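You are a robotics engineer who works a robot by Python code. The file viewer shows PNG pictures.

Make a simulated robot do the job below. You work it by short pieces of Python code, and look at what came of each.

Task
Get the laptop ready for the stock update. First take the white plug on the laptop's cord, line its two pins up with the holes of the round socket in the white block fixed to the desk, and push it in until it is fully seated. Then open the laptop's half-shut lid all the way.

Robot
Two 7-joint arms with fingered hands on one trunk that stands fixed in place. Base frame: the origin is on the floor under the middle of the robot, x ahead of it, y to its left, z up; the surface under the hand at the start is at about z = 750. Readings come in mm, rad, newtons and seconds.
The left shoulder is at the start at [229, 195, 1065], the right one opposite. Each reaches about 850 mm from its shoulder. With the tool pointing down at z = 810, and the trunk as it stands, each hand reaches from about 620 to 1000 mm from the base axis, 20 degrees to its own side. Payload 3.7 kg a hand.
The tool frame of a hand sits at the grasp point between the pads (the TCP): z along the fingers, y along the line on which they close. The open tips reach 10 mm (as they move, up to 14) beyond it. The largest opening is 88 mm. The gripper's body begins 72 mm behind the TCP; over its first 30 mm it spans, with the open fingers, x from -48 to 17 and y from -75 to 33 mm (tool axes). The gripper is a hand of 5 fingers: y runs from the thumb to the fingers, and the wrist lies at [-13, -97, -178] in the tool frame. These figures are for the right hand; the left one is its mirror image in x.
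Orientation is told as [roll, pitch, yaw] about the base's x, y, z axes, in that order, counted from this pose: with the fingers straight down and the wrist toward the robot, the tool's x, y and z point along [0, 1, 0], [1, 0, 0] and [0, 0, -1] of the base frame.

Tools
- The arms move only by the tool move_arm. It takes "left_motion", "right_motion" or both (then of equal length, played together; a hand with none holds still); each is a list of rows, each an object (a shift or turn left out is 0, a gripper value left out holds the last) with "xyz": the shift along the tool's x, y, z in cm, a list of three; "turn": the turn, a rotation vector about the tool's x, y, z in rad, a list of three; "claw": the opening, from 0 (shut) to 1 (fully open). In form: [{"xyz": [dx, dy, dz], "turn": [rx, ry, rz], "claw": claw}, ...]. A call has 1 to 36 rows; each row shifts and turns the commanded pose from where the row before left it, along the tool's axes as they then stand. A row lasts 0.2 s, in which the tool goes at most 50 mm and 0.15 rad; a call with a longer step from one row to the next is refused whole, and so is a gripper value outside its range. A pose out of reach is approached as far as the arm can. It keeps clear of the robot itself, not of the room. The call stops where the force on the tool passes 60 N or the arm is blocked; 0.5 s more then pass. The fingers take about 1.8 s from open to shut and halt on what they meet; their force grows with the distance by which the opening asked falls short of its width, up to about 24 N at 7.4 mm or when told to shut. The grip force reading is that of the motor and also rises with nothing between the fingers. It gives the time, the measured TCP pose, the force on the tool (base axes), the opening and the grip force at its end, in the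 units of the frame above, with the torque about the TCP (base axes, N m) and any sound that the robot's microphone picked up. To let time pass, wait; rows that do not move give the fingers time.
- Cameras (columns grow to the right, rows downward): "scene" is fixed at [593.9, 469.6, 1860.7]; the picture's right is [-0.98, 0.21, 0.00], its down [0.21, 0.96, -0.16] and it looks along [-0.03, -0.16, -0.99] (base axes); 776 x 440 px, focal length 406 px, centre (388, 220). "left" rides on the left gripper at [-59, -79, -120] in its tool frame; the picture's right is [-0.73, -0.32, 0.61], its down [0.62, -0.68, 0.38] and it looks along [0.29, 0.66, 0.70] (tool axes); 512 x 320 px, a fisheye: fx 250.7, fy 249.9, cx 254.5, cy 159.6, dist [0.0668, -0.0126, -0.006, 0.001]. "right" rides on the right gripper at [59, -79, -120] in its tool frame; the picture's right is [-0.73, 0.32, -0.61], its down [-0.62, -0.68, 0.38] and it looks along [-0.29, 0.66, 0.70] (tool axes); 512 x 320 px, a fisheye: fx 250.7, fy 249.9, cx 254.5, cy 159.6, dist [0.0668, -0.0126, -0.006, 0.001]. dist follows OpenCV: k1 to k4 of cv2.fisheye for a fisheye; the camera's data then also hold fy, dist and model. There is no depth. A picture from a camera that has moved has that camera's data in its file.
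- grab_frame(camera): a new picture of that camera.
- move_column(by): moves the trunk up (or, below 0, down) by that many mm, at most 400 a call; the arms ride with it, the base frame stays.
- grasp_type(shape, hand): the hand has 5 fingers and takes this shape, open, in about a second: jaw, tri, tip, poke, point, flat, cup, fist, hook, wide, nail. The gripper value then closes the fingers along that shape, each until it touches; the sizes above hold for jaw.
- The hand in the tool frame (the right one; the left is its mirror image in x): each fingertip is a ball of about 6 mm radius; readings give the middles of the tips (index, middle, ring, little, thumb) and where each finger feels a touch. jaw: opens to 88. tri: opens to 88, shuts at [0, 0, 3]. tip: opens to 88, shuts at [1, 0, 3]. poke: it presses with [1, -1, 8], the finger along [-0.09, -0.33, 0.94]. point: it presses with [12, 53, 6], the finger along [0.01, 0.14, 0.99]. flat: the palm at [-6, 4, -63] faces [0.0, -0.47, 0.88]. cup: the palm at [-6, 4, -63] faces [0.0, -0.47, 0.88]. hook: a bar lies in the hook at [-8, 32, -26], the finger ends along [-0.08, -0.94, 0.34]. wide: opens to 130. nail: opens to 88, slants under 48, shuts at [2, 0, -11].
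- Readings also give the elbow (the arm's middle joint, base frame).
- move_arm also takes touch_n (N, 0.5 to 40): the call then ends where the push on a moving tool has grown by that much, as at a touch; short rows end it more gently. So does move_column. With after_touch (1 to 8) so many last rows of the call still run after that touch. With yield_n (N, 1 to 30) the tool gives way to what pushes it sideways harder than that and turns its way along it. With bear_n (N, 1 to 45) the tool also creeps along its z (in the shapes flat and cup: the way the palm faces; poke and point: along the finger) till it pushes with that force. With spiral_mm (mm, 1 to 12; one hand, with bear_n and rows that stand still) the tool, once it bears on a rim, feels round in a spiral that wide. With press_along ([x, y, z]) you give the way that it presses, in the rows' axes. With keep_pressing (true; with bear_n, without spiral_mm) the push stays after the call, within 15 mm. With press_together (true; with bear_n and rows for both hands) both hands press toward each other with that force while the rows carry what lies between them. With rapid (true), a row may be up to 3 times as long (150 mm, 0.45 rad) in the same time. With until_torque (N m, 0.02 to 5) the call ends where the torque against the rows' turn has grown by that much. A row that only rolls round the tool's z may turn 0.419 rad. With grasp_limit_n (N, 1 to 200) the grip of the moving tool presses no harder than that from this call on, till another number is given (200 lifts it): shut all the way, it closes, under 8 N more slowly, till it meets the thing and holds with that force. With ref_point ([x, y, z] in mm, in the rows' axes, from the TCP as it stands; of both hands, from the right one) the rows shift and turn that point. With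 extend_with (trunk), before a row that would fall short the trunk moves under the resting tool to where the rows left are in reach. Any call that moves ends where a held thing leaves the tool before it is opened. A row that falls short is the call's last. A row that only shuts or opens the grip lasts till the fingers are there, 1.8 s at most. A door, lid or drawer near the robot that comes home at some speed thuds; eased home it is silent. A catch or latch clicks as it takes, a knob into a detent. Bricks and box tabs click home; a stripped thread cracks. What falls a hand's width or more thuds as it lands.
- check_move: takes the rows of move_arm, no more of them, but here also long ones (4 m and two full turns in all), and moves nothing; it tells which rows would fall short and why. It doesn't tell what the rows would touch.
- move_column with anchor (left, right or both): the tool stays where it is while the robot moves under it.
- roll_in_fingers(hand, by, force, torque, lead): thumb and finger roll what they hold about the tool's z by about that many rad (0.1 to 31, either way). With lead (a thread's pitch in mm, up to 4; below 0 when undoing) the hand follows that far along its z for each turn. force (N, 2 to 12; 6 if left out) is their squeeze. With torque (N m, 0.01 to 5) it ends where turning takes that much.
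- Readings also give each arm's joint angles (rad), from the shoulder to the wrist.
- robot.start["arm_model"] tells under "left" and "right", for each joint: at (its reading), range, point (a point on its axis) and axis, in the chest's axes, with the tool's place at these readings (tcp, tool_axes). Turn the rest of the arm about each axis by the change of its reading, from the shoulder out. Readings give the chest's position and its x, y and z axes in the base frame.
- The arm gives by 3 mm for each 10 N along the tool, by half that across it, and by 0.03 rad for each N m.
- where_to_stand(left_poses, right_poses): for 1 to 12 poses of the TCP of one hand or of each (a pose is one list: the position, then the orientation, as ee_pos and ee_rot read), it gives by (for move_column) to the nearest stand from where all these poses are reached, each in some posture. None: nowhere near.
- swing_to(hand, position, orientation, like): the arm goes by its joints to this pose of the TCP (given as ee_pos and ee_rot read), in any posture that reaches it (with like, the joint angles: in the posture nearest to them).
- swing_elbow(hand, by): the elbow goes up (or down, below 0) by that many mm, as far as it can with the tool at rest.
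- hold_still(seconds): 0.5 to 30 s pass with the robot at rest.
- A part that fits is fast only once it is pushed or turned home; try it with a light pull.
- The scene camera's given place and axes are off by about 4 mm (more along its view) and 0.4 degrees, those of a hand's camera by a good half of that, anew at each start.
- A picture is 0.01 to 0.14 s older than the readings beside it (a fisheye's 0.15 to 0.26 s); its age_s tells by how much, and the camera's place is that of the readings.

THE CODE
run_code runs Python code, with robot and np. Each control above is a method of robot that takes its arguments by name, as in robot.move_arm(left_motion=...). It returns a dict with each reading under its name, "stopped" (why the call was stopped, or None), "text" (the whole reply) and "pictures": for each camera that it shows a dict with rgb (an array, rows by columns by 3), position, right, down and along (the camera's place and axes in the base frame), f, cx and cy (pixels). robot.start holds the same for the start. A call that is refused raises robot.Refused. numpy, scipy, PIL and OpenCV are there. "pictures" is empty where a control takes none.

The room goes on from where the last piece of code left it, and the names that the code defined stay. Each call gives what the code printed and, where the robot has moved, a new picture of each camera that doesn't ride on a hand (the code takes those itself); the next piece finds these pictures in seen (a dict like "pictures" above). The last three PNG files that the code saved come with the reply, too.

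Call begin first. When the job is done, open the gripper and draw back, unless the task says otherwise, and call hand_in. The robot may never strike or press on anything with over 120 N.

Request:
begin()

```text
The code runs in /workdir/runs/start0.
t: 0.0
left_ee_pos: [386.9, 455.6, 1163.5]
left_ee_rot: [-0.002, 0.0, 0.003]
left_ft_force: [0.1, 0.4, 0.3]
left_wrist_torque: [-0.01, 0.0, -0.03]
left_finger_gap: 87.6
left_finger_force: 0.0
left_shape: jaw
left_fingertips: [[-5.5, 49.1, 1.3], [9.2, 50.2, 3.2], [23.2, 49.2, 0.2], [35.9, 48.4, -16.7], [-0.4, -50.4, 0.1]]
left_joint angles: [-0.62, 1.311, 2.45, 2.012, 1.908, -2.011, 0.297]
left_elbow: [158.1, 521.4, 1069.4]
right_ee_pos: [486.5, 50.2, 1173.9]
right_ee_rot: [-0.001, 0.0, 0.002]
right_ft_force: [0.2, 0.0, -0.3]
right_wrist_torque: [0.02, 0.0, -0.02]
right_finger_gap: 87.6
right_finger_force: 0.0
right_shape: jaw
right_fingertips: [[5.2, 49.4, 1.6], [-9.4, 50.4, 2.9], [-23.0, 50.1, 0.0], [-35.9, 48.4, -15.5], [0.4, -50.1, 1.1]]
right_joint angles: [2.826, 0.211, -1.101, 1.981, -1.422, 2.011, -1.351]
right_elbow: [492.7, -237.4, 1263.8]
trunk travel left (down, up): [-94.0, 322.0]
chest position: [213.0, -1.2, 1077.9]
chest axes: [[0.7921, 0.0003, -0.6104], [-0.0004, 1.0, 0.0], [0.6104, 0.0002, 0.7921]]
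at 0 s; pictures: scene
```

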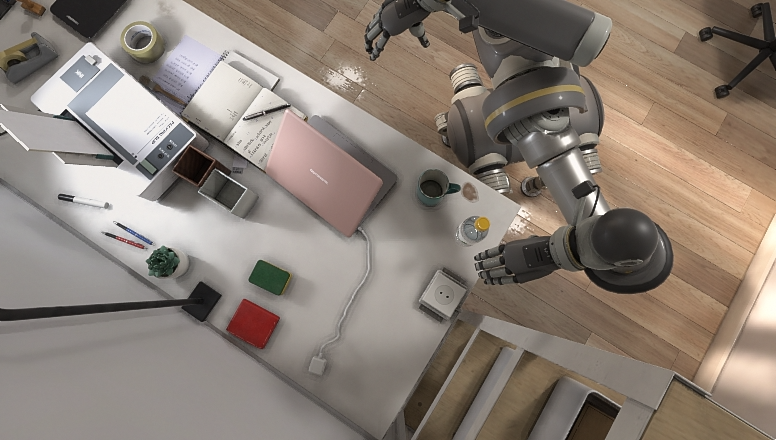

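```python
import numpy as np, cv2, json
from PIL import Image
print(robot.start.keys())
print(robot.start['arm_model'])
pics={}
for c in ['scene','left','right']:
    r=robot.grab_frame(camera=c)
    p=r['pictures'][c]; pics[c]=p
    print(c,{k:v for k,v in p.items() if k!='rgb'})
Image.fromarray(pics['scene']['rgb'][60:440,220:560]).resize((1020,1140),Image.LANCZOS).save('a.png')
Image.fromarray(pics['left']['rgb']).resize((1024,640),Image.LANCZOS).save('l.png')
Image.fromarray(pics['right']['rgb']).resize((1024,640),Image.LANCZOS).save('r.png')
```

```text
dict_keys(['stopped', 'text', 't', 'left_ee_pos', 'left_ee_rot', 'left_ft_force', 'left_wrist_torque', 'left_finger_gap', 'left_finger_force', 'left_shape', 'left_fingertips', 'left_joint angles', 'left_elbow', 'right_ee_pos', 'right_ee_rot', 'right_ft_force', 'right_wrist_torque', 'right_finger_gap', 'right_finger_force', 'right_shape', 'right_fingertips', 'right_joint angles', 'right_elbow', 'trunk travel left (down, up)', 'chest position', 'chest axes', 'pictures', 'arm_model'])
{'left': {'at': [-0.61907, 1.31039, 2.45079, 2.01289, 1.90764, -2.0101, 0.29758], 'range': [[-1.15192, 2.96706], [-0.40143, 2.56563], [-2.56563, 2.56563], [0.03491, 2.51327], [-2.86234, 2.86234], [-2.00713, 2.00713], [-3.00197, 3.00197]], 'point': [[20.0, 125.0, 0.0], [20.0, 195.0, 0.0], [5.1, 291.5, -20.9], [-37.8, 521.5, -41.3], [-63.1, 523.7, 58.3], [-100.8, 468.3, 256.1], [-47.8, 468.3, 241.5]], 'axis': [[0.0, -1.0, 0.0], [0.8145, 0.0, -0.5802], [0.1494, -0.9663, 0.2097], [0.951, 0.1985, 0.2369], [0.1806, 0.2652, -0.9471], [-0.0777, -0.9561, -0.2825], [-0.9642, 0.0, 0.2652]], 'slides': [False, False, False, False, False, False, False], 'tcp': [84.5, 455.7, 174.4], 'tool_axes': [[-0.0001, 1.0, -0.0002], [0.7921, 0.0002, 0.6104], [0.6104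, -0.0001, -0.7921]]}, 'right': {'at': [2.82516, 0.21188, -1.1006, 1.9813, -1.42209, 2.00992, -1.35019], 'range': [[-1.15192, 2.96706], [-0.40143, 2.56563], [-2.56563, 2.56563], [0.03491, 2.51327], [-2.86234, 2.86234], [-2.00713, 2.00713], [-3.00197, 3.00197]], 'point': [[20.0, -125.0, 0.0], [20.0, -195.0, 0.0], [50.4, -216.0, 92.8], [110.1, -238.8, 318.8], [68.5, -147.4, 340.5], [-28.2, 37.1, 324.1], [24.8, 37.1, 309.5]], 'axis': [[0.0, -1.0, 0.0], [0.9504, 0.0, -0.3111], [0.3042, -0.2102, 0.9291], [-0.8768, -0.443, 0.1868], [-0.4628, 0.883, -0.0783], [-0.2588, -0.219, -0.9408], [0.9642, 0.0003, -0.2653]], 'slides': [False, False, False, False, False, False, False], 'tcp': [157.1, 49.7, 242.4], 'tool_axes': [[-0.0003, 1.0, -0.0001], [0.7921, 0.0004, 0.6104], [0.6104, 0.0001, -0.7921]]}}
scene {'position': array([ 593.9,  469.6, 1860.7]), 'right': array([-0.9775,  0.2108,  0.    ]), 'down': array([ 0.208 ,  0.9644, -0.1633]), 'along': array([-0.0344, -0.1596, -0.9866]), 'f': 405.6, 'cx': 388.0, 'cy': 220.0, 'age_s': 0.029}
left {'position': array([ 307.4,  397.4, 1284.7]), 'right': array([-0.3222, -0.7268, -0.6065]), 'down': array([-0.6812,  0.623 , -0.3847]), 'along': array([ 0.6575,  0.2892, -0.6958]), 'f': 250.7, 'cx': 254.5, 'cy': 159.6, 'fy': 249.9, 'dist': array([ 0.0668, -0.0126, -0.006 ,  0.001 ]), 'model': 'fisheye', 'age_s': 0.172}
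right {'position': array([ 406.4,  109.7, 1292.8]), 'right': array([ 0.3242, -0.7263,  0.6062]), 'down': array([-0.6814, -0.6237, -0.383 ]), 'along': array([ 0.6562, -0.2889, -0.6971]), 'f': 250.7, 'cx': 254.5, 'cy': 159.6, 'fy': 249.9, 'dist': array([ 0.0668, -0.0126, -0.006 ,  0.001 ]), 'model': 'fisheye', 'age_s': 0.238}
at 0 s; pictures: a.png, l.png, r.png
```

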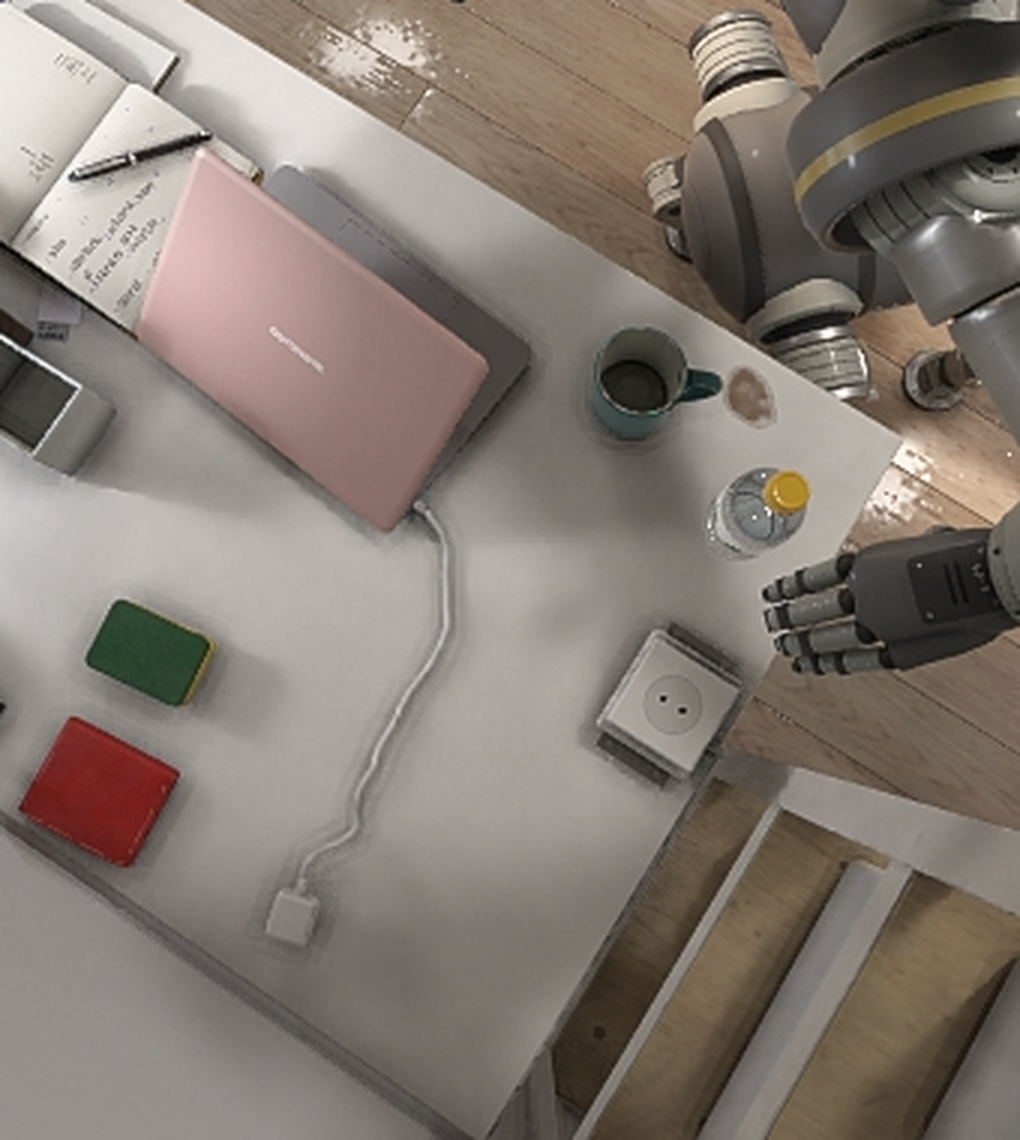

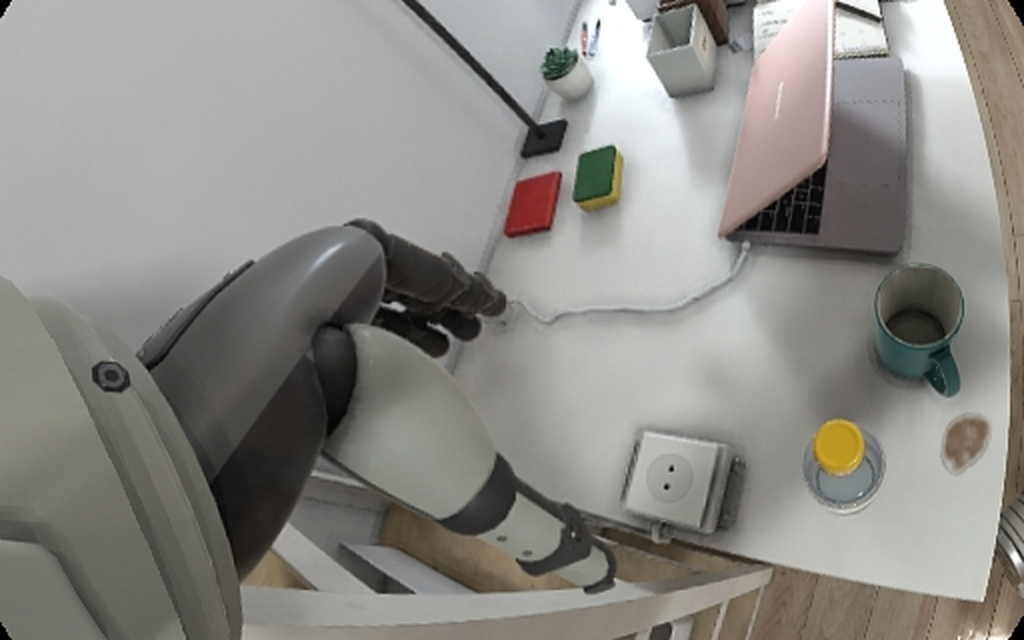

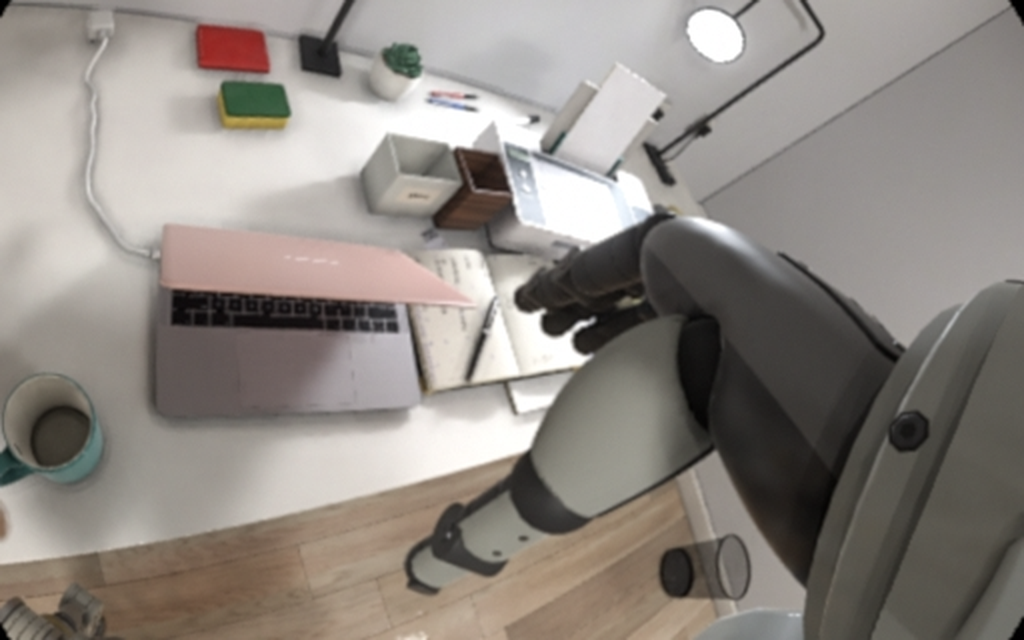

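```python
from scipy.spatial.transform import Rotation as Rot
def ray(p,u,v):
    if p.get('model')=='fisheye':
        K=np.array([[p['f'],0,p['cx']],[0,p['fy'],p['cy']],[0,0,1.]])
        x=(u-p['cx'])/p['f']; y=(v-p['cy'])/p['fy']
        rd=np.hypot(x,y); th=rd; k=p['dist']
        for i in range(30):
            f=th*(1+k[0]*th**2+k[1]*th**4+k[2]*th**6+k[3]*th**8)-rd
            df=1+3*k[0]*th**2+5*k[1]*th**4+7*k[2]*th**6+9*k[3]*th**8
            th-=f/df
        s=np.sin(th)/max(rd,1e-9)
        d=np.array([x*s,y*s,np.cos(th)])
    else:
        d=np.array([(u-p['cx'])/p['f'],(v-p['cy'])/p['f'],1.])
    w=d[0]*p['right']+d[1]*p['down']+d[2]*p['along']
    return np.array(p['position'],float),w/np.linalg.norm(w)
def onz(p,u,v,z):
    o,d=ray(p,u,v); return o+d*(z-o[2])/d[2]
def proj(p,X):
    X=np.atleast_2d(np.array(X,float))-p['position']
    x=X@p['right'];y=X@p['down'];z=X@p['along']
    if p.get('model')=='fisheye':
        r=np.hypot(x,y); th=np.arctan2(r,z);k=p['dist']
        rd=th*(1+k[0]*th**2+k[1]*th**4+k[2]*th**6+k[3]*th**8)
        s=rd/np.maximum(r,1e-9)
        o=np.c_[p['cx']+p['f']*x*s,p['cy']+p['fy']*y*s]
    else: o=np.c_[p['cx']+p['f']*x/z,p['cy']+p['f']*y/z]
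    return o if len(o)>1 else o[0]
def tri(*obs):
    A=np.zeros((3,3));b=np.zeros(3);rs=[]
    for p,u,v in obs:
        o,d=ray(p,u,v);M=np.eye(3)-np.outer(d,d);A+=M;b+=M@o;rs.append((o,M))
    X=np.linalg.solve(A,b)
    return X.round(1),[round(float(np.linalg.norm(M@(X-o))),1) for o,M in rs]
S,L,R=pics['scene'],pics['left'],pics['right']
def sa(u,v): return (S,220+(u+.5)/3-.5,60+(v+.5)/3-.5)
def la(u,v): return (L,(u+.5)/2-.5,(v+.5)/2-.5)
def ra(u,v): return (R,(u+.5)/2-.5,(v+.5)/2-.5)
print('plug',tri(sa(292,918),ra(100,24)))
print('hole1',tri(sa(663,698),la(672,468)))
print('hole2',tri(sa(682,711),la(669,487)))
print('lid top left',tri(sa(489,365),la(826,165),ra(161,286)))
print('lid top right',tri(sa(201,146),ra(474,305)))
print('lid hinge left',tri(sa(387,531),la(721,235),ra(164,226)))
print('base front left',tri(sa(530,355),la(902,250),ra(158,412)))
print('base front right',tri(sa(283,165),la(902,58),ra(420,403)))
print('cap',tri(sa(787,492),la(839,445)))
print('mug',tri(sa(641,370),la(920,304),ra(48,420)))
print('cord',tri(sa(422,507),la(746,246),ra(157,254)))
print('desk corner',tri(sa(903,438),la(983,600)))
print('green',tri(sa(150,652),la(596,174),ra(254,99)))
for n,uv in dict(backcorner=(485,1138),wall=(0,820),edge=(720,752)).items(): print(n,onz(*sa(*uv),750))
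print('lamp',onz(S,201,301,760))
Image.fromarray(S['rgb'][330:400,285:355]).resize((840,840),Image.BICUBIC).save('a.png')
Image.fromarray(S['rgb'][255:335,400:480]).resize((880,880),Image.BICUBIC).save('b.png')
Image.fromarray(R['rgb'][0:50,25:85]).resize((840,700),Image.BICUBIC).save('c.png')
```

```text
plug (array([812.5, 624.8, 779.1]), [0.2, 0.2])
hole1 (array([464.8, 509.9, 801. ]), [1.2, 1.2])
hole2 (array([451.1, 523.8, 796.4]), [1.7, 1.7])
lid top left (array([554. , 222.9, 913.2]), [1.4, 1.6, 0.2])
lid top right (array([746. ,  -6.4, 916.1]), [3.0, 3.0])
lid hinge left (array([668.4, 314.5, 770.9]), [1.6, 2.6, 3.3])
base front left (array([507.1, 180.7, 766.7]), [1.5, 1.3, 1.0])
base front right (array([698.1, -50.2, 764.8]), [0.7, 0.5, 0.8])
cap (array([360.4, 377.1, 969.9]), [0.5, 0.5])
mug (array([426.4, 237.3, 849. ]), [2.0, 2.5, 1.0])
cord (array([636.5, 299. , 765.9]), [2.2, 2.7, 2.5])
desk corner (array([201.7, 335.6, 796.4]), [1.4, 1.4])
green (array([892.4, 377.9, 782.6]), [0.6, 1.7, 2.1])
backcorner [691.01581692 839.20982828 750.        ]
wall [1055.82427775  492.8392606   750.        ]
edge [419.31772561 569.96069627 750.        ]
lamp [1088.31329042  400.27387892  760.        ]
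at 0 s; pictures: a.png, b.png, c.png
```

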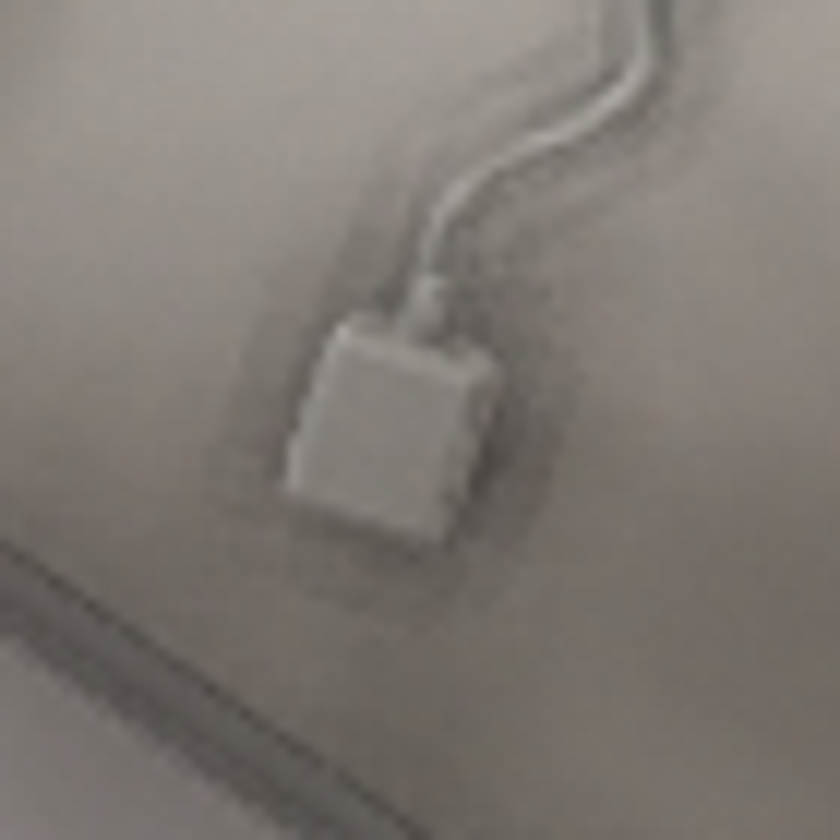

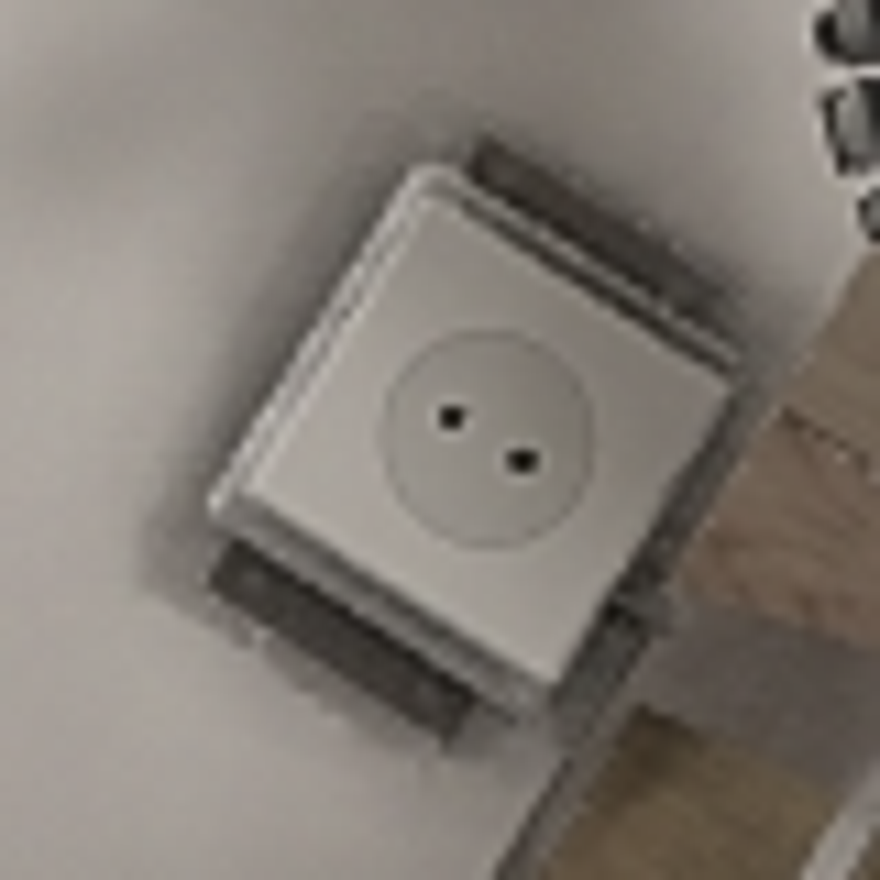

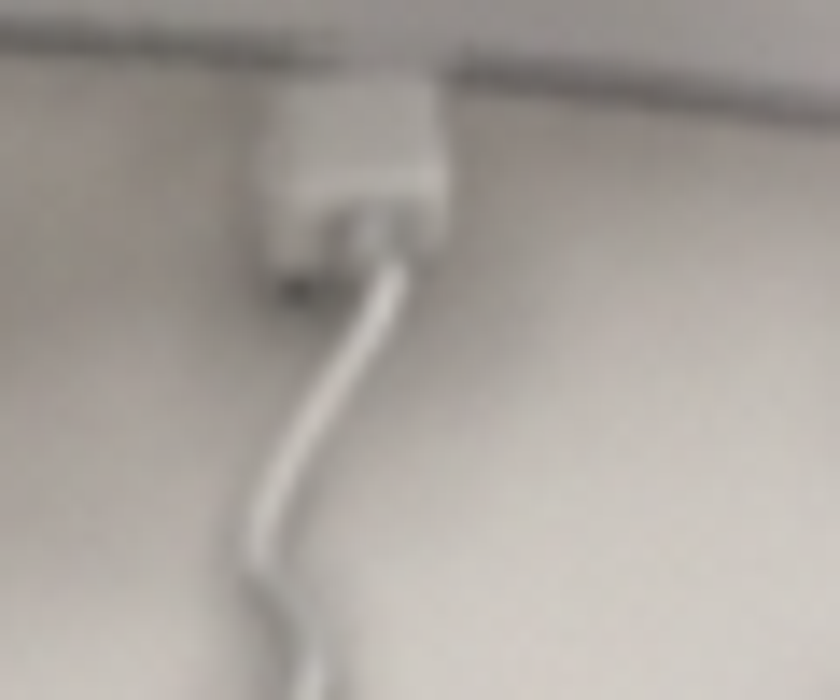

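```python
R0=np.array([[0,1,0],[1,0,0],[0,0,-1.]]).T
def rpy2R(e): return Rot.from_euler('xyz',e).as_matrix()@R0
def R2rpy(M): return Rot.from_matrix(M@R0.T).as_euler('xyz')
st=dict(robot.start)
def upd(r):
    for k,v in r.items():
        if k!='pictures': st[k]=v
    return r
def pose(h): return np.array(st[h+'_ee_pos'],float),rpy2R(st[h+'_ee_rot'])
def show(h):
    print(h,'t',st['t'],'stopped',st.get('stopped'),'pos',st[h+'_ee_pos'],'rot',np.degrees(st[h+'_ee_rot']).round(1),'F',st[h+'_ft_force'],'T',st[h+'_wrist_torque'],'gap',st[h+'_finger_gap'],'gf',st[h+'_finger_force'],'elbow',st[h+'_elbow'])
def rows_to(p0,M0,p1,M1,step=30,astep=0.1,claw=None,n=None):
    rv=Rot.from_matrix(M0.T@M1).as_rotvec()
    if n is None: n=max(1,int(np.ceil(np.linalg.norm(p1-p0)/step)),int(np.ceil(np.linalg.norm(rv)/astep)))
    rows=[];M=M0.copy();dM=Rot.from_rotvec(rv/n).as_matrix()
    for i in range(n):
        r={'xyz':[float(a) for a in M.T@(p1-p0)/n/10],'turn':[float(a) for a in rv/n]}
        if claw is not None:r['claw']=claw
        rows.append(r);M=M@dM
    return rows
def plan(h,p1,M1=None,**k):
    p0,M0=pose(h)
    if M1 is None:M1=M0
    return rows_to(p0,M0,np.array(p1,float),M1,**k)
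def go(h,p1,M1=None,step=30,astep=0.1,claw=None,n=None,**k):
    rows=plan(h,p1,M1,step=step,astep=astep,claw=claw,n=n)
    for i in range(0,len(rows),36):
        r=upd(robot.move_arm(**{h+'_motion':rows[i:i+36]},**k))
        if r['stopped']:break
    show(h);return r
def chk(h,p1,M1=None,**k):
    r=robot.check_move(**{h+'_motion':plan(h,p1,M1,**k)});print(r['text']);return r
def D(*a): return rpy2R(np.radians(a))
def snap(c,name=None,s=2):
    r=robot.grab_frame(camera=c);p=r['pictures'][c]
    if name: Image.fromarray(p['rgb']).resize((p['rgb'].shape[1]*s,p['rgb'].shape[0]*s),Image.LANCZOS).save(name)
    return p
def crop(p,u,v,w,h,s,name,stretch=False):
    u0=int(np.clip(u-w//2,0,p['rgb'].shape[1]-w));v0=int(np.clip(v-h//2,0,p['rgb'].shape[0]-h))
    a=p['rgb'][v0:v0+h,u0:u0+w].astype(float)
    if stretch:
        lo,hi=np.percentile(a,[0.5,99.7]);a=np.clip((a-lo)/(hi-lo)*255,0,255)
    Image.fromarray(a.astype(np.uint8)).resize((w*s,h*s),Image.BICUBIC).save(name)
    print(name,'origin',u0,v0,'scale',s)
    return lambda x,y:(p,u0+(x+.5)/s-.5,v0+(y+.5)/s-.5)
print('shelf corner',tri((S,484,317),la(770,568)))
print('shelf',tri((S,460,311),la(770,568)))
for yaw in [-32,0,30,58,100,148]:
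    r=robot.where_to_stand(left_poses=[[812,625,775,0,0,np.radians(yaw)]]);print(yaw,r['text'])
for yaw in [-45,0,45,90,135]:
    r=robot.where_to_stand(left_poses=[[458,517,820,0,0,np.radians(yaw)]]);print(yaw,r['text'])
Image.fromarray(S['rgb']).resize((1552,880),Image.LANCZOS).save('a.png')
```

```text
shelf corner (array([335.1, 566.5, 580.5]), [54.5, 54.5])
shelf (array([351.6, 590.3, 263.4]), [27.7, 27.7])
-32 by: None
0 by: None
30 by: None
58 by: None
100 by: None
148 by: None
-45 by: 0.0
0 by: 0.0
45 by: 0.0
90 by: 0.0
135 by: 0.0
at 0 s; pictures: scene, a.png
```

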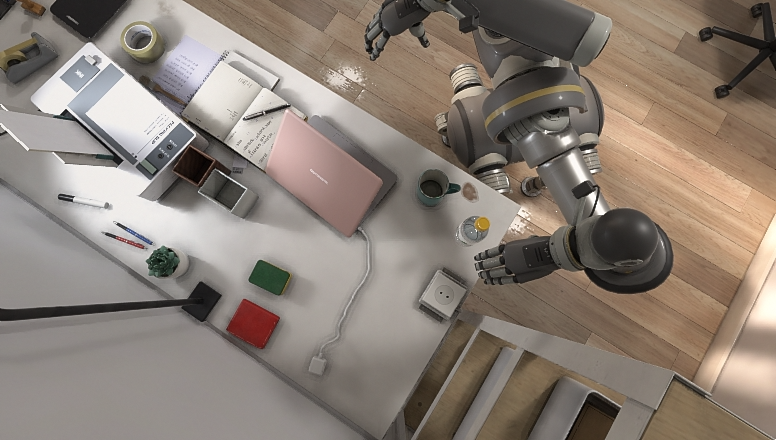

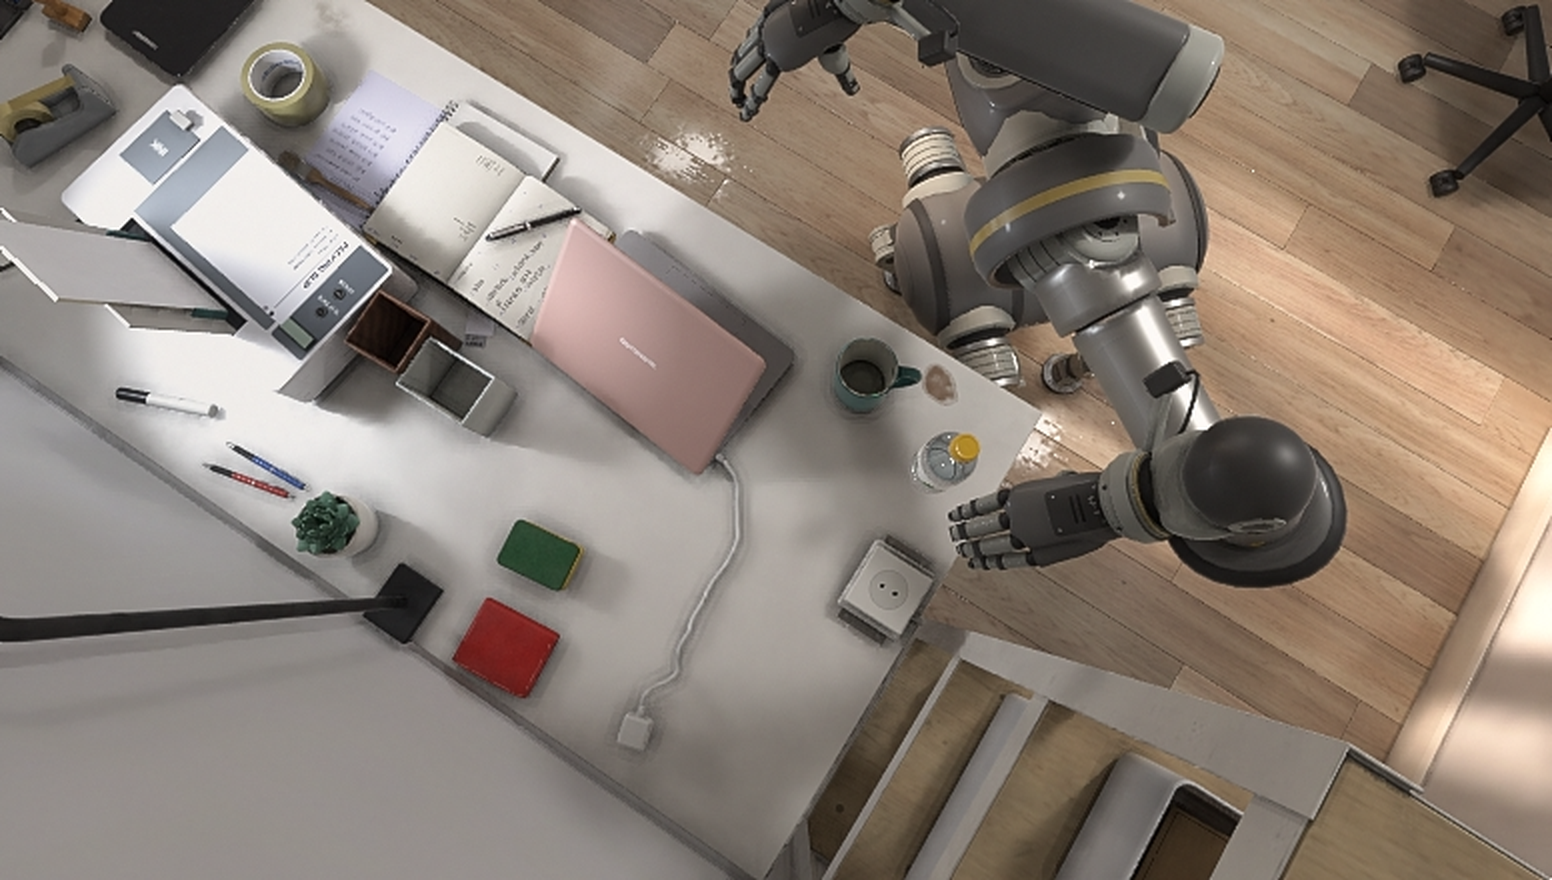

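```python
def vline(a,b):
    o1,d1=ray(*a);o2,d2=ray(*b)
    t=np.linalg.solve(np.c_[d1[:2],-d2[:2]],(o2-o1)[:2])
    return (o1+d1*t[0]).round(),(o2+d2*t[1]).round()
print(vline((S,672,375),la(600,590)))
print(vline((S,672,375),la(770,568)))
print(vline((S,672,375),la(300,592)))
print(onz(*la(770,568),0),onz(S,484,317,0),onz(S,460,311,0))
print(onz(*la(983,600),750),onz(*sa(903,438),750))
def Tilt(yaw,tilt,az):
    # tool turned by yaw, then fingers tipped by tilt toward azimuth az
    a=np.radians(az);ax=np.array([np.sin(a),-np.cos(a),0])
    return Rot.from_rotvec(ax*np.radians(tilt)).as_matrix()@D(0,0,yaw)
print(Tilt(0,30,0)[:,2])
for yaw,az in [(-32,58),(58,58),(148,58),(-32,35),(35,35),(0,35)]:
  for tilt in [10,20,30,45,60]:
    M=Tilt(yaw,tilt,az)
    r=robot.where_to_stand(left_poses=[[812,625,775]+[float(x) for x in R2rpy(M)]]);print(yaw,az,tilt,r['text'])
```

```text
(array([ 378.,  590., 1507.]), array([378., 590., 894.]))
(array([ 370.,  595., 1493.]), array([370., 595.,  74.]))
(array([ 379.,  589., 1509.]), array([ 379.,  589., 1164.]))
[373.75530917 606.60905027   0.        ] [202.00985797 688.98924803   0.        ] [300.66865874 640.88265727   0.        ]
[191.6490451  331.26135793 750.        ] [184.55853837 328.35402956 750.        ]
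[ 0.5        0.        -0.8660254]
-32 58 10 by: None
-32 58 20 by: None
-32 58 30 by: None
-32 58 45 by: 0.0
-32 58 60 by: 0.0
58 58 10 by: None
58 58 20 by: 0.0
58 58 30 by: 0.0
58 58 45 by: 0.0
58 58 60 by: 0.0
148 58 10 by: None
148 58 20 by: None
148 58 30 by: None
148 58 45 by: None
148 58 60 by: None
-32 35 10 by: None
-32 35 20 by: None
-32 35 30 by: None
-32 35 45 by: None
-32 35 60 by: None
35 35 10 by: None
35 35 20 by: 0.0
35 35 30 by: 0.0
35 35 45 by: 0.0
35 35 60 by: 0.0
0 35 10 by: None
0 35 20 by: None
0 35 30 by: 0.0
0 35 45 by: 0.0
0 35 60 by: 0.0
at 0 s; pictures: scene
```

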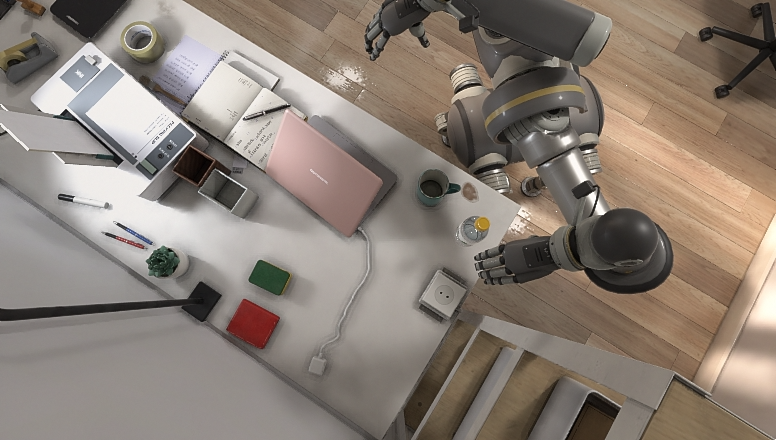

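```python
AM=robot.start['arm_model']
def fk(h,q,chest=None):
    m=AM[h];T=np.eye(4);pts=[];axs=[]
    for i in range(7):
        p=np.array(m['point'][i]);a=np.array(m['axis'][i]);a=a/np.linalg.norm(a)
        pts.append(T[:3,:3]@p+T[:3,3]);axs.append(T[:3,:3]@a)
        Rm=Rot.from_rotvec(a*(q[i]-m['at'][i])).as_matrix()
        E=np.eye(4);E[:3,:3]=Rm;E[:3,3]=p-Rm@p;T=T@E
    tcp=T[:3,:3]@np.array(m['tcp'])+T[:3,3];M=T[:3,:3]@np.array(m['tool_axes']).T
    C=np.array(st['chest axes']).T;c=np.array(st['chest position'])
    if chest is not None:c,C=chest
    return np.array(pts)@C.T+c,C@tcp+c,C@M,np.array(axs)@C.T
P,t,M,A=fk('left',st['left_joint angles']);print(P.round(),t.round(1),M.round(2))
def segd(a,b,c,d):
    s=np.linspace(0,1,40)[:,None];X=a+(b-a)*s;Y=c+(d-c)*s
    return np.linalg.norm(X[:,None]-Y[None],axis=2).min()
nb=np.array([.726,-.688]);tb=np.array([.688,.726]);cb=np.array([378,590.])
def bookd(X):
    v=X[:,:2]-cb;a=v@nb;b=-(v@tb)
    return np.where((a>0)&(b>0),np.hypot(a,b),np.maximum(a,b)).min()
def clear(h,q=None,chest=None,pr=True):
    if q is None:q=st[h+'_joint angles']
    P,t,M,A=fk(h,q,chest);ch=[P[1],P[2],P[3],P[4],P[5],P[6],t]
    X=np.vstack([a+(b-a)*np.linspace(0,1,20)[:,None] for a,b in zip(ch[:-1],ch[1:])])
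    bot=min(segd(a,b,np.array([360,377,750.]),np.array([360,377,965.])) for a,b in zip(ch[:-1],ch[1:]))
    o=dict(book=round(bookd(X)),bottle=round(bot),elbow=P[3].round(),wrist=P[5].round())
    if pr:print(o)
    return o
clear('left')
chk('left',[520,430,1130],D(0,0,15))
go('left',[450,440,1150],D(0,0,10));clear('left')
go('left',[520,430,1130],D(0,0,20));clear('left')
```

```text
[[ 229.  124. 1066.]
 [ 229.  194. 1066.]
 [ 204.  290. 1058.]
 [ 158.  520. 1068.]
 [ 199.  523. 1163.]
 [ 290.  467. 1342.]
 [ 323.  467. 1298.]] [ 386.4  454.6 1164.2] [[ 0.  1. -0.]
 [ 1. -0. -0.]
 [-0. -0. -1.]]
{'book': 131, 'bottle': 195, 'elbow': array([ 158.,  520., 1068.]), 'wrist': array([ 290.,  467., 1342.])}
every row is in reach
left fingertips at the last pose, as now bent (base frame): [[568.0, 438.0, 1129.0], [566.0, 451.0, 1128.0], [562.0, 465.0, 1131.0], [557.0, 477.0, 1147.0], [471.0, 417.0, 1130.0]]
left t 1.1 stopped None pos [449.4, 440.4, 1150.0] rot [0.  0.1 9.8] F [0.6, 0.2, -0.4] T [-0.01, -0.01, 0.01] gap 87.6 gf 0.1 elbow [192.7, 528.9, 1081.0]
{'book': 139, 'bottle': 184, 'elbow': array([ 194.,  526., 1080.]), 'wrist': array([ 352.,  436., 1329.])}
left t 2.2 stopped None pos [518.9, 428.4, 1130.4] rot [-0.1 -0.2 19.9] F [0.5, 0.4, -0.1] T [0.0, -0.01, 0.02] gap 87.6 gf 0.1 elbow [245.5, 528.2, 1090.4]
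{'book': 110, 'bottle': 167, 'elbow': array([ 244.,  527., 1088.]), 'wrist': array([ 424.,  406., 1308.])}
at 2 s; pictures: scene
```

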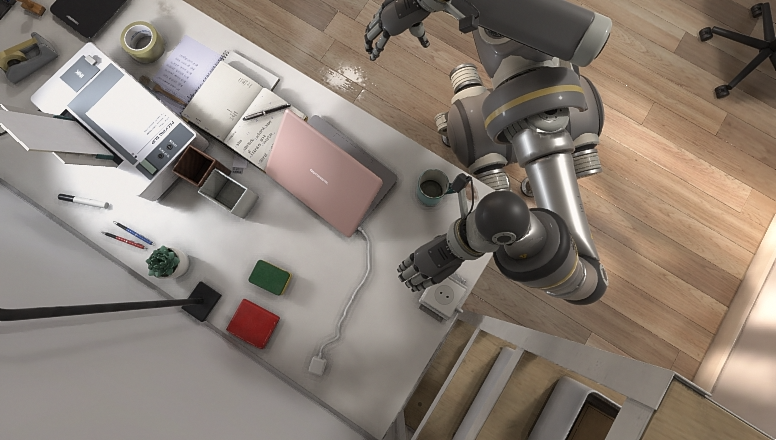

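```python
from scipy.optimize import least_squares
def ik(h,p,M,q0,ez=None,chest=None):
    rg=np.array(AM[h]['range']);p=np.array(p,float)
    q0=np.clip(q0,rg[:,0]+1e-3,rg[:,1]-1e-3)
    def f(q):
        P,t,Mq,A=fk(h,q,chest)
        e=list(t-p)+list(200*Rot.from_matrix(M.T@Mq).as_rotvec())
        e+=list(0.3*(q-q0))
        if ez is not None:e.append(0.05*(P[3][2]-ez))
        return e
    s=least_squares(f,q0,bounds=(rg[:,0],rg[:,1]),max_nfev=60)
    return s.x,float(np.linalg.norm(s.fun[:6]))
q=np.array(st['left_joint angles']);print(q)
for name,p,M in [('now',*pose('left')),('mid',[650,450,1000],Tilt(35,10,35)),('plug',[812,625,785],Tilt(58,20,58)),('sock45',[458,517,835],D(0,0,45)),('sock0',[458,517,835],D(0,0,0)),('sock90',[458,517,835],D(0,0,90)),('sock-45',[458,517,835],D(0,0,-45)),('sock135',[458,517,835],D(0,0,135))]:
    print(name);qq=q.copy()
    for ez in [1050,1100,1150,1200,1250,1300]:
        qq,e=ik('left',p,M,qq,ez);print(' ',ez,round(e,1),qq.round(2),clear('left',qq,pr=False))
```

```text
[-0.73   1.56   2.276  2.079  1.518 -1.902  0.742]
now
  1050 0.1 [ 1.45  1.48  0.17  2.08  1.46 -2.01  0.73] {'book': 100, 'bottle': 149, 'elbow': array([ 268.,  526., 1068.]), 'wrist': array([ 423.,  407., 1308.])}
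  1100 0.1 [ 0.62  1.56  0.94  2.08  1.51 -1.92  0.74] {'book': 108, 'bottle': 164, 'elbow': array([ 247.,  527., 1084.]), 'wrist': array([ 423.,  407., 1308.])}
  1150 0.0 [-1.03  1.55  2.57  2.08  1.53 -1.89  0.74] {'book': 111, 'bottle': 169, 'elbow': array([ 240.,  527., 1090.]), 'wrist': array([ 423.,  407., 1308.])}
  1200 0.1 [-1.03  1.55  2.57  2.08  1.53 -1.89  0.74] {'book': 111, 'bottle': 169, 'elbow': array([ 240.,  527., 1090.]), 'wrist': array([ 423.,  407., 1308.])}
  1250 0.1 [-1.03  1.55  2.57  2.08  1.53 -1.89  0.74] {'book': 111, 'bottle': 169, 'elbow': array([ 240.,  527., 1090.]), 'wrist': array([ 423.,  408., 1308.])}
  1300 0.1 [-1.03  1.55  2.57  2.08  1.53 -1.89  0.74] {'book': 111, 'bottle': 169, 'elbow': array([ 240.,  527., 1090.]), 'wrist': array([ 423.,  408., 1308.])}
mid
  1050 0.0 [-1.15  1.63  2.12  2.07  0.96 -1.5   1.11] {'book': 90, 'bottle': 149, 'elbow': array([ 277.,  524., 1070.]), 'wrist': array([ 539.,  388., 1158.])}
  1100 0.0 [ 0.22  1.65  0.69  2.07  1.01 -1.42  1.16] {'book': 92, 'bottle': 163, 'elbow': array([ 269.,  524., 1097.]), 'wrist': array([ 539.,  388., 1158.])}
  1150 0.0 [ 0.66  1.81  0.14  2.07  1.08 -1.26  1.26] {'book': 100, 'bottle': 189, 'elbow': array([ 259.,  516., 1150.]), 'wrist': array([ 539.,  388., 1158.])}
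  1200 0.0 [ 0.69  1.98 -0.01  2.07  1.14 -1.09  1.35] {'book': 113, 'bottle': 210, 'elbow': array([ 254.,  499., 1200.]), 'wrist': array([ 539.,  388., 1158.])}
  1250 0.0 [ 0.67  2.17 -0.11  2.07  1.19 -0.91  1.44] {'book': 132, 'bottle': 228, 'elbow': array([ 257.,  471., 1250.]), 'wrist': array([ 539.,  388., 1158.])}
  1300 0.0 [ 0.61  2.38 -0.21  2.07  1.23 -0.7   1.55] {'book': 161, 'bottle': 240, 'elbow': array([ 268.,  429., 1300.]), 'wrist': array([ 539.,  388., 1158.])}
plug
  1050 0.0 [-0.91  2.21  0.96  0.93  0.76 -0.78  1.69] {'book': 159, 'bottle': 93, 'elbow': array([ 447.,  447., 1049.]), 'wrist': array([721., 503., 919.])}
  1100 0.0 [-0.68  2.49  0.1   0.93  1.17 -0.5   2.02] {'book': 228, 'bottle': 142, 'elbow': array([ 494.,  394., 1098.]), 'wrist': array([721., 503., 919.])}
  1150 0.2 [-0.68  2.57 -0.07  0.93  1.27 -0.42  2.09] {'book': 249, 'bottle': 151, 'elbow': array([ 506.,  377., 1102.]), 'wrist': array([721., 503., 919.])}
  1200 0.4 [-0.68  2.57 -0.07  0.93  1.27 -0.42  2.09] {'book': 249, 'bottle': 151, 'elbow': array([ 506.,  377., 1102.]), 'wrist': array([720., 503., 919.])}
  1250 0.6 [-0.68  2.57 -0.07  0.93  1.27 -0.42  2.1 ] {'book': 249, 'bottle': 151, 'elbow': array([ 506.,  377., 1102.]), 'wrist': array([720., 503., 919.])}
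  1300 0.8 [-0.68  2.57 -0.07  0.93  1.26 -0.42  2.1 ] {'book': 249, 'bottle': 151, 'elbow': array([ 506.,  377., 1102.]), 'wrist': array([720., 503., 919.])}
sock45
  1050 0.0 [-0.86  1.01  1.34  2.33  0.84 -1.14  1.15] {'book': 105, 'bottle': 96, 'elbow': array([  76.,  491., 1050.]), 'wrist': array([ 381.,  457., 1013.])}
  1100 0.0 [-1.15  1.03  1.51  2.33  0.84 -1.02  1.28] {'book': 105, 'bottle': 96, 'elbow': array([  86.,  494., 1098.]), 'wrist': array([ 381.,  457., 1013.])}
  1150 0.0 [-1.15  1.03  1.51  2.33  0.84 -1.02  1.28] {'book': 105, 'bottle': 96, 'elbow': array([  86.,  494., 1098.]), 'wrist': array([ 381.,  457., 1013.])}
  1200 0.1 [-1.15  1.03  1.51  2.33  0.84 -1.02  1.28] {'book': 105, 'bottle': 96, 'elbow': array([  86.,  494., 1098.]), 'wrist': array([ 380.,  457., 1013.])}
  1250 0.1 [-1.15  1.03  1.51  2.33  0.84 -1.02  1.28] {'book': 105, 'bottle': 96, 'elbow': array([  86.,  494., 1098.]), 'wrist': array([ 380.,  457., 1013.])}
  1300 0.2 [-1.15  1.03  1.51  2.33  0.84 -1.02  1.28] {'book': 105, 'bottle': 96, 'elbow': array([  86.,  494., 1098.]), 'wrist': array([ 380.,  457., 1013.])}
sock0
  1050 0.0 [-0.86  0.95  1.37  2.12  1.51 -0.82 -0.09] {'book': 60, 'bottle': 155, 'elbow': array([  59.,  481., 1050.]), 'wrist': array([ 361.,  530., 1013.])}
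  1100 0.0 [-1.14  0.97  1.5   2.12  1.59 -0.64 -0.08] {'book': 60, 'bottle': 155, 'elbow': array([  68.,  485., 1100.]), 'wrist': array([ 361.,  530., 1013.])}
  1150 0.0 [-1.15  0.97  1.5   2.12  1.6  -0.63 -0.08] {'book': 60, 'bottle': 155, 'elbow': array([  69.,  485., 1102.]), 'wrist': array([ 361.,  530., 1013.])}
  1200 0.1 [-1.15  0.97  1.5   2.12  1.6  -0.63 -0.08] {'book': 60, 'bottle': 155, 'elbow': array([  69.,  485., 1102.]), 'wrist': array([ 361.,  530., 1013.])}
  1250 0.1 [-1.15  0.97  1.5   2.12  1.6  -0.63 -0.08] {'book': 60, 'bottle': 155, 'elbow': array([  69.,  485., 1102.]), 'wrist': array([ 361.,  530., 1013.])}
  1300 0.1 [-1.15  0.97  1.5   2.12  1.6  -0.63 -0.08] {'book': 60, 'bottle': 155, 'elbow': array([  69.,  485., 1102.]), 'wrist': array([ 361.,  530., 1013.])}
sock90
  1050 0.0 [-0.81  1.26  1.3   2.3   0.84 -1.73  1.98] {'book': 108, 'bottle': 92, 'elbow': array([ 156.,  519., 1050.]), 'wrist': array([ 445.,  420., 1013.])}
  1100 0.0 [-1.15  1.27  1.57  2.3   0.89 -1.65  2.05] {'book': 108, 'bottle': 96, 'elbow': array([ 162.,  521., 1082.]), 'wrist': array([ 445.,  420., 1013.])}
  1150 0.1 [-1.15  1.27  1.57  2.3   0.89 -1.65  2.05] {'book': 108, 'bottle': 96, 'elbow': array([ 162.,  521., 1082.]), 'wrist': array([ 445.,  420., 1013.])}
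  1200 0.1 [-1.15  1.27  1.57  2.3   0.89 -1.65  2.05] {'book': 108, 'bottle': 96, 'elbow': array([ 162.,  521., 1082.]), 'wrist': array([ 445.,  420., 1013.])}
  1250 0.2 [-1.15  1.27  1.57  2.3   0.89 -1.65  2.05] {'book': 108, 'bottle': 96, 'elbow': array([ 162.,  521., 1082.]), 'wrist': array([ 445.,  420., 1013.])}
  1300 0.2 [-1.15  1.27  1.57  2.3   0.89 -1.65  2.05] {'book': 108, 'bottle': 96, 'elbow': array([ 162.,  521., 1082.]), 'wrist': array([ 445.,  420., 1013.])}
sock-45
  1050 0.0 [-0.83  1.1   1.37  1.83  2.09 -1.14 -1.15] {'book': 1, 'bottle': 171, 'elbow': array([ 106.,  504., 1050.]), 'wrist': array([ 398.,  594., 1013.])}
  1100 0.0 [-1.15  1.12  1.54  1.83  2.24 -1.01 -1.25] {'book': 0, 'bottle': 171, 'elbow': array([ 114.,  506., 1092.]), 'wrist': array([ 398.,  594., 1013.])}
  1150 0.0 [-1.15  1.12  1.54  1.83  2.24 -1.01 -1.25] {'book': 0, 'bottle': 171, 'elbow': array([ 114.,  506., 1093.]), 'wrist': array([ 398.,  594., 1013.])}
  1200 0.1 [-1.15  1.12  1.54  1.83  2.24 -1.01 -1.25] {'book': 0, 'bottle': 171, 'elbow': array([ 113.,  506., 1093.]), 'wrist': array([ 398.,  594., 1013.])}
  1250 0.1 [-1.15  1.12  1.54  1.83  2.24 -1.01 -1.25] {'book': 0, 'bottle': 171, 'elbow': array([ 113.,  506., 1093.]), 'wrist': array([ 398.,  594., 1013.])}
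  1300 0.2 [-1.15  1.12  1.54  1.83  2.24 -1.01 -1.25] {'book': 0, 'bottle': 171, 'elbow': array([ 113.,  506., 1093.]), 'wrist': array([ 398.,  594., 1013.])}
sock135
  1050 0.1 [-1.01  1.47  1.49  2.05  1.24 -2.01  2.71] {'book': 86, 'bottle': 136, 'elbow': array([ 226.,  528., 1064.]), 'wrist': array([ 518.,  440., 1013.])}
  1100 0.0 [-1.15  1.47  1.62  2.05  1.25 -1.99  2.72] {'book': 85, 'bottle': 136, 'elbow': array([ 227.,  528., 1068.]), 'wrist': array([ 518.,  440., 1013.])}
  1150 0.1 [-1.15  1.47  1.62  2.05  1.25 -1.99  2.72] {'book': 85, 'bottle': 136, 'elbow': array([ 227.,  528., 1068.]), 'wrist': array([ 518.,  440., 1013.])}
  1200 0.1 [-1.15  1.47  1.62  2.05  1.25 -1.99  2.72] {'book': 85, 'bottle': 136, 'elbow': array([ 227.,  528., 1068.]), 'wrist': array([ 517.,  440., 1013.])}
  1250 0.2 [-1.15  1.47  1.62  2.06  1.25 -1.99  2.72] {'book': 85, 'bottle': 136, 'elbow': array([ 227.,  528., 1068.]), 'wrist': array([ 517.,  440., 1013.])}
  1300 0.2 [-1.15  1.47  1.62  2.06  1.25 -1.99  2.72] {'book': 85, 'bottle': 136, 'elbow': array([ 227.,  528., 1068.]), 'wrist': array([ 517.,  440., 1013.])}
at 2 s; pictures: none, as the robot has not moved
```

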